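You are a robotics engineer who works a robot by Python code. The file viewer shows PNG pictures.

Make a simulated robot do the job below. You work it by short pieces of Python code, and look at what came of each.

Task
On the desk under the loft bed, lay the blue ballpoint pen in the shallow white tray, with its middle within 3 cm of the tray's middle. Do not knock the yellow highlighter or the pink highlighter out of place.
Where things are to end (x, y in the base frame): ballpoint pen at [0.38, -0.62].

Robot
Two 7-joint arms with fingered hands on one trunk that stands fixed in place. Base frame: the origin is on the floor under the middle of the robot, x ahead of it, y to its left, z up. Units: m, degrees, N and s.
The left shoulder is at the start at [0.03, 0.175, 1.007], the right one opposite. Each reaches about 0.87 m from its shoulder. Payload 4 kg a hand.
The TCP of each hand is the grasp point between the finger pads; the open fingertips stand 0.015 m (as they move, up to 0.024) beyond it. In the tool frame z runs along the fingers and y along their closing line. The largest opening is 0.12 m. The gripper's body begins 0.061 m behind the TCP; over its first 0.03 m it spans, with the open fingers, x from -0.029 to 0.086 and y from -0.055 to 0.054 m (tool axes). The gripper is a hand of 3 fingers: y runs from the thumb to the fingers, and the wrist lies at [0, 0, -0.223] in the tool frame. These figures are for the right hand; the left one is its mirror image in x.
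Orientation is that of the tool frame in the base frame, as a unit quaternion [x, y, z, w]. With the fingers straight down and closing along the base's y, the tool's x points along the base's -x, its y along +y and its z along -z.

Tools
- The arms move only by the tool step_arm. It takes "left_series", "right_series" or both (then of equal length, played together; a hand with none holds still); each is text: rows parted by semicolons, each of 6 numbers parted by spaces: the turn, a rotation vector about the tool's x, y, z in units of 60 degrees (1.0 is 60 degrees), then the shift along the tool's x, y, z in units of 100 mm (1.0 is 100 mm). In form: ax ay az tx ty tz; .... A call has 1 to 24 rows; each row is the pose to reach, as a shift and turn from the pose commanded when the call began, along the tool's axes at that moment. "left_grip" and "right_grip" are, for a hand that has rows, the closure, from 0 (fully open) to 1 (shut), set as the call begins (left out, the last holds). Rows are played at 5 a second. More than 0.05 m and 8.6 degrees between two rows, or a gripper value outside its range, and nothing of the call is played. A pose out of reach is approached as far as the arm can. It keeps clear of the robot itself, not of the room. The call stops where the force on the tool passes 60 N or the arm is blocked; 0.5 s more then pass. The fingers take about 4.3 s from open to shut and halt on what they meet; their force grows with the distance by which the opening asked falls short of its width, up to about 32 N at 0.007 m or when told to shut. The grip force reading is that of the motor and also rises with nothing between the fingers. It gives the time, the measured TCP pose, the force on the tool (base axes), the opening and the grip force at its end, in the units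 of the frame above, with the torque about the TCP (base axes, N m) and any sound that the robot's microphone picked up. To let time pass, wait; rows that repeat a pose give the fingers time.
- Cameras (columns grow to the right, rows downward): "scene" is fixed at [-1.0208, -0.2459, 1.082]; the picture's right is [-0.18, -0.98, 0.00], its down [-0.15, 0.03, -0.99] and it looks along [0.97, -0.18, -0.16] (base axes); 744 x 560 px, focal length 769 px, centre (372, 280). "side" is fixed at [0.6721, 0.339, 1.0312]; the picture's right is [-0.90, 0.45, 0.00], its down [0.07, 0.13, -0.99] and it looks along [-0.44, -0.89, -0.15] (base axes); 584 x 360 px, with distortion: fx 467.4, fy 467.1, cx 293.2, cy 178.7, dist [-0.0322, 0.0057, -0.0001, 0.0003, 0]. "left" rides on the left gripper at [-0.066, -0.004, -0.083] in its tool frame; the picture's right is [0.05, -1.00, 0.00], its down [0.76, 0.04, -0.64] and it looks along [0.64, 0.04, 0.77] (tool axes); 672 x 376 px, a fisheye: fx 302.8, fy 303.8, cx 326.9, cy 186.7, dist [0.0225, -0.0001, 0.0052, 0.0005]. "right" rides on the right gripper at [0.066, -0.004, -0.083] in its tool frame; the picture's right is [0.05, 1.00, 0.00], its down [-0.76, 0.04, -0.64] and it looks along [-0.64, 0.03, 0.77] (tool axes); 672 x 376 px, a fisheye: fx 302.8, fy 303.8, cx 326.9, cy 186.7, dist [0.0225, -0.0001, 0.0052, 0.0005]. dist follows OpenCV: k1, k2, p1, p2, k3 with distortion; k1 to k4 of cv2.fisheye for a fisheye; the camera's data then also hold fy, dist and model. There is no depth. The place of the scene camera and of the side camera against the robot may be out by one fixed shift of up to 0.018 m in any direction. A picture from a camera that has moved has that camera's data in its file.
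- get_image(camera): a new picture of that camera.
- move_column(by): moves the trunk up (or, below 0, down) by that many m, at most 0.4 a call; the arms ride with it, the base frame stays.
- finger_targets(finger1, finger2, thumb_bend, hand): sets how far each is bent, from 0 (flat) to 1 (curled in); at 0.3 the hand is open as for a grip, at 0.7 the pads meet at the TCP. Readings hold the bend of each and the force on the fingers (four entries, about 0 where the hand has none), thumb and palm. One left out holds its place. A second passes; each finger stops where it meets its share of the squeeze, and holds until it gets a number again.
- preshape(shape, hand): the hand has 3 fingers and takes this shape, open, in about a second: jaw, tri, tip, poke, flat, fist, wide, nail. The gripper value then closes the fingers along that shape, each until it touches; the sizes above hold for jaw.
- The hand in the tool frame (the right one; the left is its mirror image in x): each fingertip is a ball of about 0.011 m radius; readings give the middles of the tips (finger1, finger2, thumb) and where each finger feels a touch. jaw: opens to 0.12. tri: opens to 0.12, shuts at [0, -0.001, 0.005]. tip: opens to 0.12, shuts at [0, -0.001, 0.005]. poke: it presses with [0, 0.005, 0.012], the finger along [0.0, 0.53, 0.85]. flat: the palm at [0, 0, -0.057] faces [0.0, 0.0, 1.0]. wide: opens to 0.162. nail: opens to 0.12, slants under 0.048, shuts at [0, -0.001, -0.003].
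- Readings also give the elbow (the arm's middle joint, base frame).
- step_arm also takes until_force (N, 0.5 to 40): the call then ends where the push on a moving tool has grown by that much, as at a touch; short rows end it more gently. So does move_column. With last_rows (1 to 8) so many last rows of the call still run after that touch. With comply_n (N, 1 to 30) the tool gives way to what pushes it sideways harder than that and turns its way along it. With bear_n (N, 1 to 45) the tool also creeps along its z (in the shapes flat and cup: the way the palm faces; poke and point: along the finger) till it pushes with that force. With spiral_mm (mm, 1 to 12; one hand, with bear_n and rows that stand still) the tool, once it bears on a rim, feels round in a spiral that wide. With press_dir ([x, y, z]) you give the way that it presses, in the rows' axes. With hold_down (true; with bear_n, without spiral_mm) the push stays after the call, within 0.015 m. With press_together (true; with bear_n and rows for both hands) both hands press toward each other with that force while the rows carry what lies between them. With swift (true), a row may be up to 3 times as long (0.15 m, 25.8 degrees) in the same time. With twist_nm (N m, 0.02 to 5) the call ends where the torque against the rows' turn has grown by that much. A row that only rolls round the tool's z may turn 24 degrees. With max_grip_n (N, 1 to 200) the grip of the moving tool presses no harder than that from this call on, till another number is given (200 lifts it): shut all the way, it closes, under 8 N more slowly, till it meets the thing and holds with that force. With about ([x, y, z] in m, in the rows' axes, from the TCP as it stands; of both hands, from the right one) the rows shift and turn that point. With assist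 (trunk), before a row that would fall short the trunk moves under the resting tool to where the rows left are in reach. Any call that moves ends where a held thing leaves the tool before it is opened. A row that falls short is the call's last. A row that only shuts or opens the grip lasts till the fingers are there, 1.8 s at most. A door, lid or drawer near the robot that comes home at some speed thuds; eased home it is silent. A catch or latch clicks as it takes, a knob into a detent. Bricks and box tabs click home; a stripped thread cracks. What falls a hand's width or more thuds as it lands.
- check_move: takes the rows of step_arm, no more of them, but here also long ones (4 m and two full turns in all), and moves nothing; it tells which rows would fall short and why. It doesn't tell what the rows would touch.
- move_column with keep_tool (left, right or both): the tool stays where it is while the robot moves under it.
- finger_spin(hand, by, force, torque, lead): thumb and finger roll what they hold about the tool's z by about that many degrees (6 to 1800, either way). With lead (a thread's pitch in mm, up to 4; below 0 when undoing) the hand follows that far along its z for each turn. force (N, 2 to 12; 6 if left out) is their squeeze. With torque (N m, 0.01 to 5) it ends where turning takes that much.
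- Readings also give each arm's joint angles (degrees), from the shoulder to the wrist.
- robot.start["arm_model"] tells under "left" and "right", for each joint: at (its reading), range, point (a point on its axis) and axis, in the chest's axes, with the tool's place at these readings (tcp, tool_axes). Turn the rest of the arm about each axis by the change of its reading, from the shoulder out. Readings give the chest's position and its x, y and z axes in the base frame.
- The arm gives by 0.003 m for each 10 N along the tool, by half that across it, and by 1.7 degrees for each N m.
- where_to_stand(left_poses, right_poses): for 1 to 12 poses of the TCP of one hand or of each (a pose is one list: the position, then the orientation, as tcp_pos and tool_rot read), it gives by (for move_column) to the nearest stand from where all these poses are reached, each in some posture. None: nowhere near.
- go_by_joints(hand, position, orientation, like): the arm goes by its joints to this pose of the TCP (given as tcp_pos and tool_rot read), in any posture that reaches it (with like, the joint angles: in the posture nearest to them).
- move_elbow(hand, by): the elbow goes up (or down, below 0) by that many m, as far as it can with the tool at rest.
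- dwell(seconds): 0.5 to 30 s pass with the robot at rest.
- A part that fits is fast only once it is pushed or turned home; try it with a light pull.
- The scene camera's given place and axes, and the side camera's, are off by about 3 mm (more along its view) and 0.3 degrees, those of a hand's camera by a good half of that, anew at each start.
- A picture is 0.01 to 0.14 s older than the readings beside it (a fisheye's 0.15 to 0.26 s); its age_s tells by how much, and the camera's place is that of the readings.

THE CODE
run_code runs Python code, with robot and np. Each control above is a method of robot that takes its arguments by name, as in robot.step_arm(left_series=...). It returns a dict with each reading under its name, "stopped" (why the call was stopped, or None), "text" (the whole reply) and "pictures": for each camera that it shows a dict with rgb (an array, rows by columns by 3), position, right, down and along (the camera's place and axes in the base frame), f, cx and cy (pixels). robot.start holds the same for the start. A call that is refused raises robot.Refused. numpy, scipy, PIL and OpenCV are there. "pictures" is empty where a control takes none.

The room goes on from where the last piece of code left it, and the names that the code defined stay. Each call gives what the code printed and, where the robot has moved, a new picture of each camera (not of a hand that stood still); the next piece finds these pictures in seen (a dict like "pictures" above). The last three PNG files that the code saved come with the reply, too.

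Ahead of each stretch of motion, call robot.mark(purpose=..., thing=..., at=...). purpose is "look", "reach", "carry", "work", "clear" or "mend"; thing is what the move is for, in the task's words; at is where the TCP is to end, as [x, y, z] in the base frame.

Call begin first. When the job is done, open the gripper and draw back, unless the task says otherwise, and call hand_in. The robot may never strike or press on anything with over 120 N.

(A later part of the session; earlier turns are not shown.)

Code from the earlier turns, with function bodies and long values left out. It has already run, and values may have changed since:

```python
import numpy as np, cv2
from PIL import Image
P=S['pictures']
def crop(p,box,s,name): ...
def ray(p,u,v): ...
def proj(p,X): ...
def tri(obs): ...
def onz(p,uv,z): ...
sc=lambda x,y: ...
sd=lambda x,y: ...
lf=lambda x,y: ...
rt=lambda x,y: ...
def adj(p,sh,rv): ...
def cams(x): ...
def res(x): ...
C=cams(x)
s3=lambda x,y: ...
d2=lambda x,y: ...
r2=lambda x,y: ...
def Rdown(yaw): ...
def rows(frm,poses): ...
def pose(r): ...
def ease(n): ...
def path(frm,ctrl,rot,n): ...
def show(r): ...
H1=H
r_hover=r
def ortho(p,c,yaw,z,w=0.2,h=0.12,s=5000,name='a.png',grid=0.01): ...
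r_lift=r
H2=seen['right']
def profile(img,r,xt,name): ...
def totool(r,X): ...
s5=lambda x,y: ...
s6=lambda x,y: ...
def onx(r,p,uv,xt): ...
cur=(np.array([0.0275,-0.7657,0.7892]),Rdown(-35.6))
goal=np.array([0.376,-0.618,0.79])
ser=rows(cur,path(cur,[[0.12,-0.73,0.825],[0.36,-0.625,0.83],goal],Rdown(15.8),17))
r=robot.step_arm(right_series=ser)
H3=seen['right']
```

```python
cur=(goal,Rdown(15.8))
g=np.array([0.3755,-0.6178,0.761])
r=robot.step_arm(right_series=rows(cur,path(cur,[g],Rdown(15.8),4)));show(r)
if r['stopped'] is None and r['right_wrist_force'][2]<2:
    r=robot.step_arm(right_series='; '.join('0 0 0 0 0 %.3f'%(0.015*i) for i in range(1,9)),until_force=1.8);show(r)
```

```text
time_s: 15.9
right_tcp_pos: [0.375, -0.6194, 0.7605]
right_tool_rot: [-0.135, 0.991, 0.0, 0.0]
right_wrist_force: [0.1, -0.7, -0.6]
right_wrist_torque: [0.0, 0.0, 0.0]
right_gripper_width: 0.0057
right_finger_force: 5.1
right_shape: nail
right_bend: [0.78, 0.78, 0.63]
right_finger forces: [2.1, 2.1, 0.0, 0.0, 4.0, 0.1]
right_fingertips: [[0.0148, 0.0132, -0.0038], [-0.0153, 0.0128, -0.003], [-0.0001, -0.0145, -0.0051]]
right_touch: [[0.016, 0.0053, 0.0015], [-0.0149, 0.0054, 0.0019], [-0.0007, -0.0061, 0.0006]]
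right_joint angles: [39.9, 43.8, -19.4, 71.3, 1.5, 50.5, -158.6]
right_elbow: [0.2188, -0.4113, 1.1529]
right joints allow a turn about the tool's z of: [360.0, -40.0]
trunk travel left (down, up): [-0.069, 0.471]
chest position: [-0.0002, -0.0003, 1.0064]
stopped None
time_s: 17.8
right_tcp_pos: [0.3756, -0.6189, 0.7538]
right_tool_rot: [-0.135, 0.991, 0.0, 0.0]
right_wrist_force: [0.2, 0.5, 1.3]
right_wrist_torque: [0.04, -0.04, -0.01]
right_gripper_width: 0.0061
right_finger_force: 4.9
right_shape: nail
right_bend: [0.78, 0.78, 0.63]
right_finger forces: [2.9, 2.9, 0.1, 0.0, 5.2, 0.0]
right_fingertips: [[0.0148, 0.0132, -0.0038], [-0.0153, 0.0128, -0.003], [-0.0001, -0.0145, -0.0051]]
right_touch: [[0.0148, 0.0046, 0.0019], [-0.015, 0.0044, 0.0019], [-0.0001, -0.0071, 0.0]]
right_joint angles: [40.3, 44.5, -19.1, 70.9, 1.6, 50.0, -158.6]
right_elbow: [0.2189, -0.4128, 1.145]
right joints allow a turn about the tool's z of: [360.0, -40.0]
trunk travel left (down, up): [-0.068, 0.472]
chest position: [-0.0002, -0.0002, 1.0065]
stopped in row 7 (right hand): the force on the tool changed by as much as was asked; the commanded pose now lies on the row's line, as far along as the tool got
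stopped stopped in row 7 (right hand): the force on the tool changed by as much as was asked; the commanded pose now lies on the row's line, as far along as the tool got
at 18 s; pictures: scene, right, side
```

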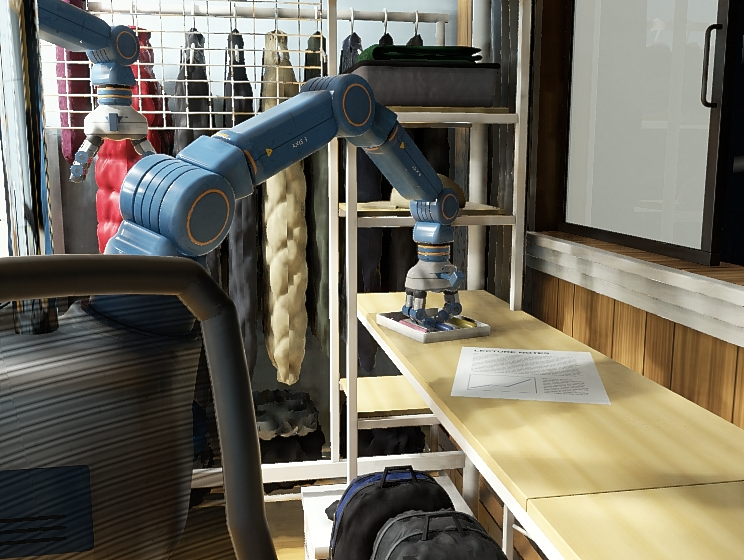

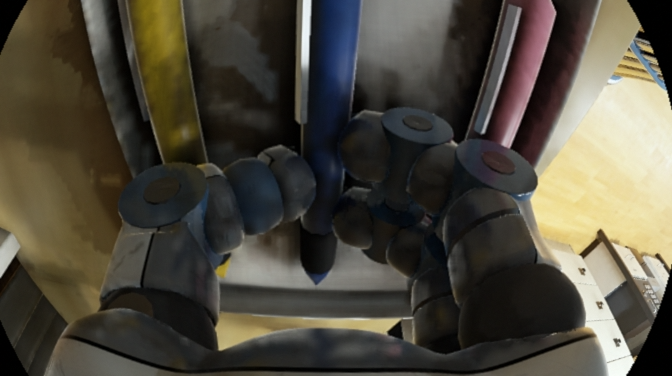

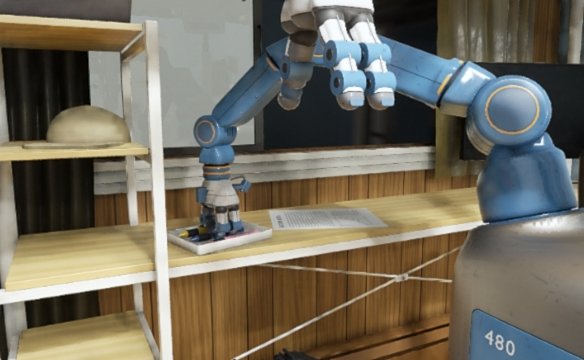

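```python
robot.mark(purpose='clear',thing='blue ballpoint pen',at=[0.33,-0.585,0.90])
r=robot.step_arm(right_series='0 0 0 0 0 -0.012; 0 0 0 0 0 -0.015; 0 0 0 0 0 -0.018; 0 0 0 0 0 -0.022',right_grip=0.825);show(r)
if max(r['right_finger forces'])<0.6 and r['right_gripper_width']>0.018:
    cur=(np.array([0.3755,-0.6182,0.7555]),Rdown(15.8))
    r=robot.step_arm(right_series=rows(cur,path(cur,[[0.3755,-0.6182,0.82],[0.3755,-0.6182,0.86],[0.33,-0.585,0.90]],Rdown(15.8),10)));show(r)
```

```text
time_s: 19.0
right_tcp_pos: [0.3766, -0.6196, 0.7564]
right_tool_rot: [-0.135, 0.991, 0.0, 0.0]
right_wrist_force: [0.2, 0.3, 0.0]
right_wrist_torque: [0.0, -0.02, 0.02]
right_gripper_width: 0.0198
right_finger_force: 0.1
right_shape: nail
right_bend: [0.74, 0.74, 0.57]
right_finger forces: [0.1, 0.1, 0.0, 0.0, 0.0, 0.0]
right_fingertips: [[0.0147, 0.0201, -0.0027], [-0.015, 0.0199, -0.0032], [0.0001, -0.0211, -0.0055]]
right_joint angles: [40.2, 44.2, -19.1, 71.2, 1.5, 50.1, -158.5]
right_elbow: [0.2163, -0.4104, 1.1489]
right joints allow a turn about the tool's z of: [360.0, -40.0]
trunk travel left (down, up): [-0.068, 0.472]
chest position: [-0.0001, -0.0003, 1.0065]
stopped None
time_s: 21.3
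right_tcp_pos: [0.3302, -0.5866, 0.901]
right_tool_rot: [-0.135, 0.991, 0.0, 0.0]
right_wrist_force: [-0.9, 0.0, 0.5]
right_wrist_torque: [-0.01, -0.01, 0.0]
right_gripper_width: 0.0206
right_finger_force: 0.0
right_shape: nail
right_bend: [0.74, 0.74, 0.57]
right_finger forces: [0.0, 0.0, 0.0, 0.1, 0.0, 0.0]
right_fingertips: [[0.015, 0.021, -0.0031], [-0.0147, 0.0211, -0.0027], [0.0, -0.0233, -0.0041]]
right_joint angles: [33.9, 21.7, -20.9, 84.9, -5.2, 58.7, -155.7]
right_elbow: [0.15, -0.3664, 1.2494]
right joints allow a turn about the tool's z of: [360.0, -20.0]
trunk travel left (down, up): [-0.068, 0.472]
chest position: [-0.0001, -0.0003, 1.0065]
stopped None
at 21 s; pictures: scene, right, side
```

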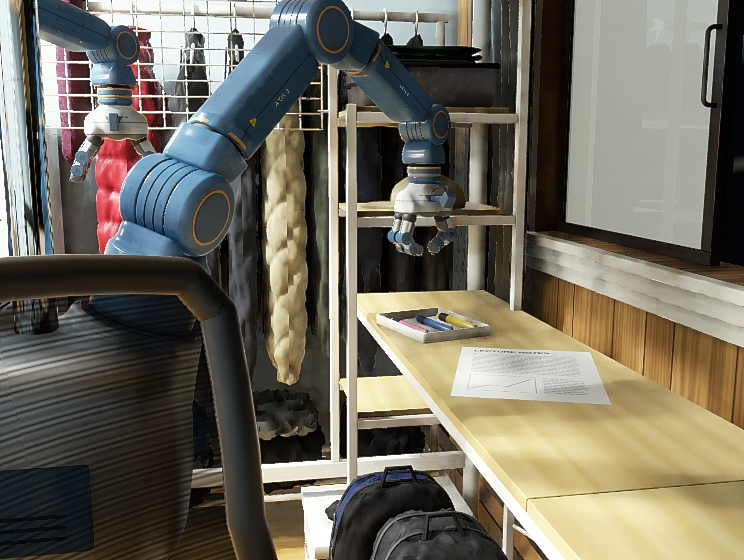

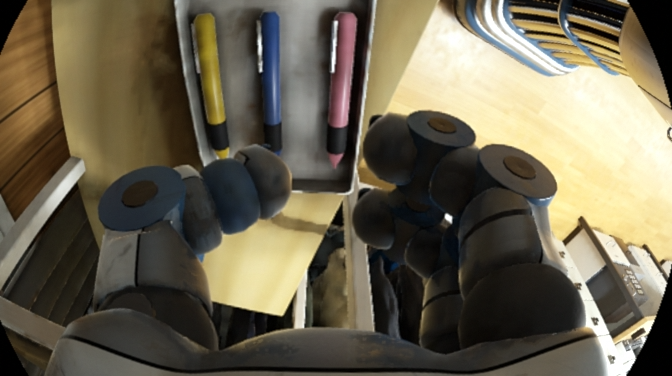

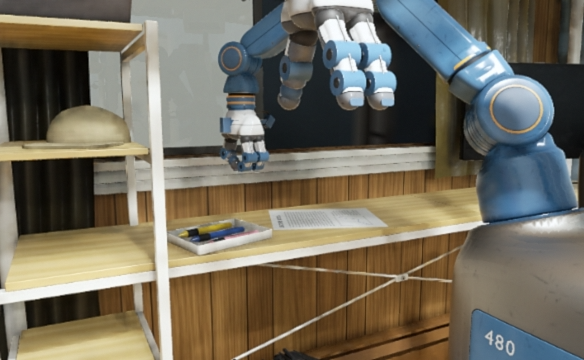

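```python
H4=seen['right']
ortho(H4,[0.376,-0.618],15.8,0.7525,w=0.22,h=0.18,s=4500,name='a.png')
a=Image.fromarray(np.vstack([P['scene']['rgb'][295:410,365:625],seen['scene']['rgb'][295:410,365:625]]));a.resize((a.width*4,a.height*4),Image.BICUBIC).save('b.png')
for uv0,uv1 in [((469,346.3),(461,346.5)),((453.9,394.3),(450,395)),((614,404.5),(610,404))]:
    print((onz(C['scene'],uv1,0.7405)-onz(C['scene'],uv0,0.7405)).round(3))
```

```text
[0.001 0.014 0.   ]
[-0.002  0.006  0.   ]
[0.003 0.004 0.   ]
at 21 s; pictures: a.png, b.png
```

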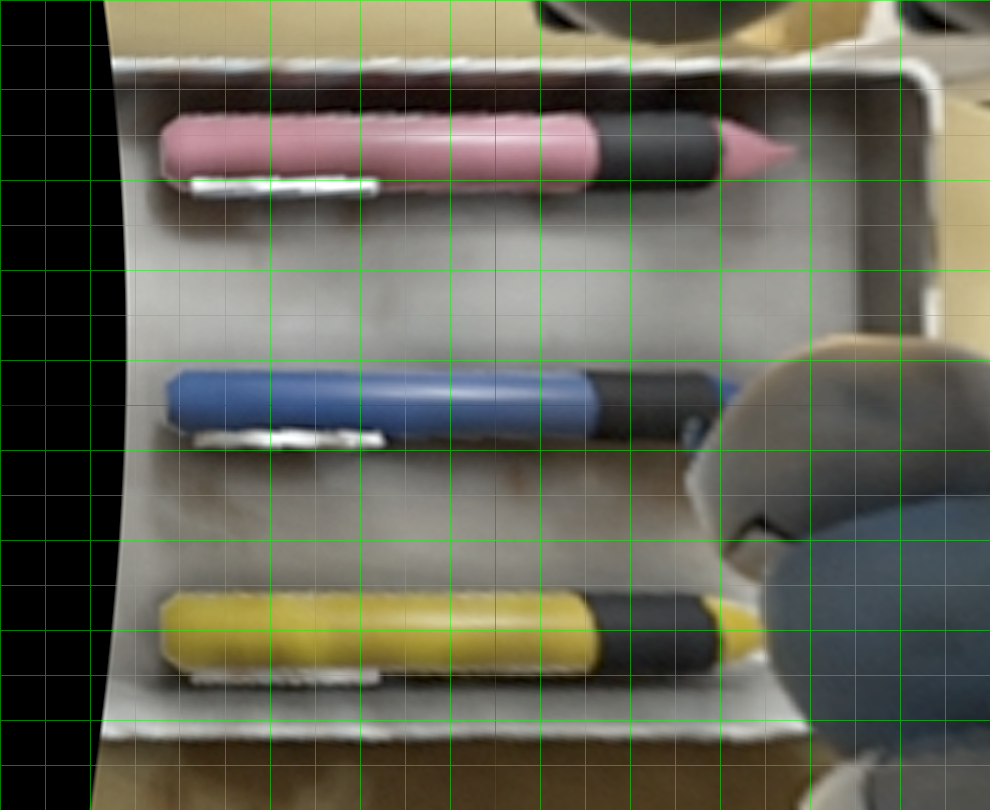

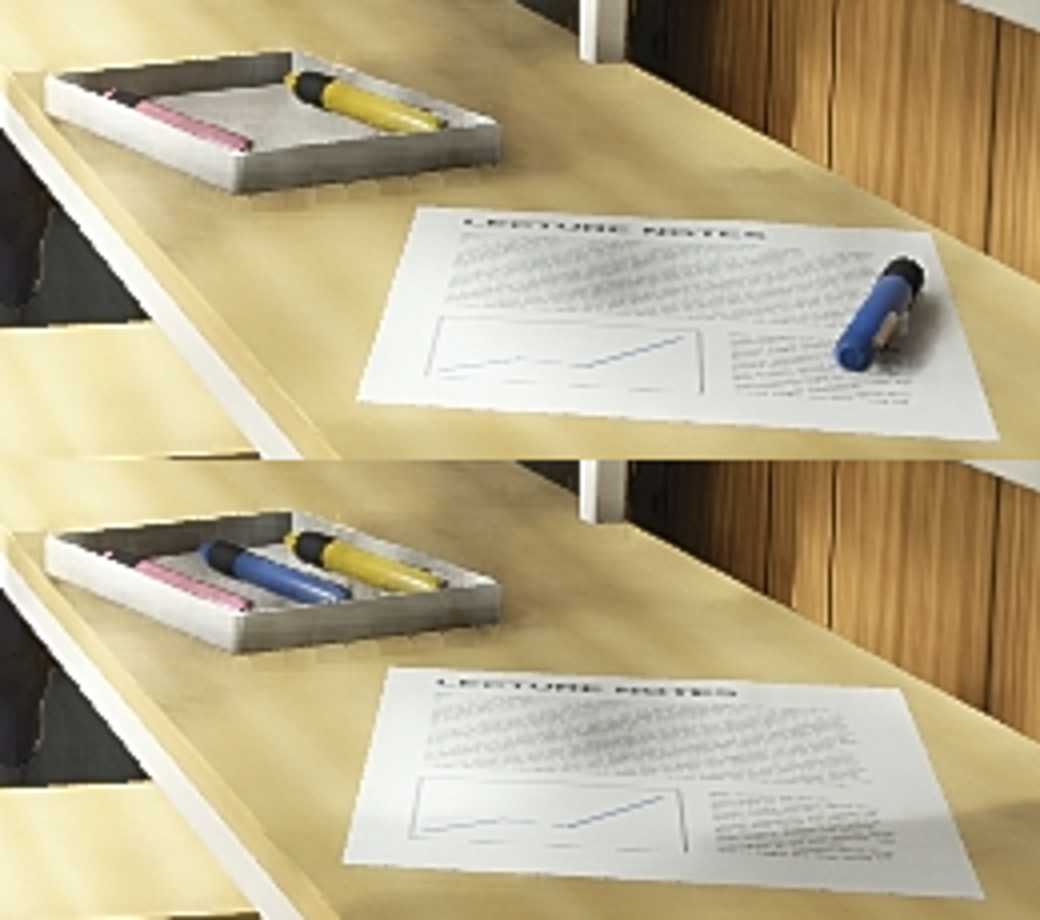

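Request:
hand_in()

```text
Handed in.
```

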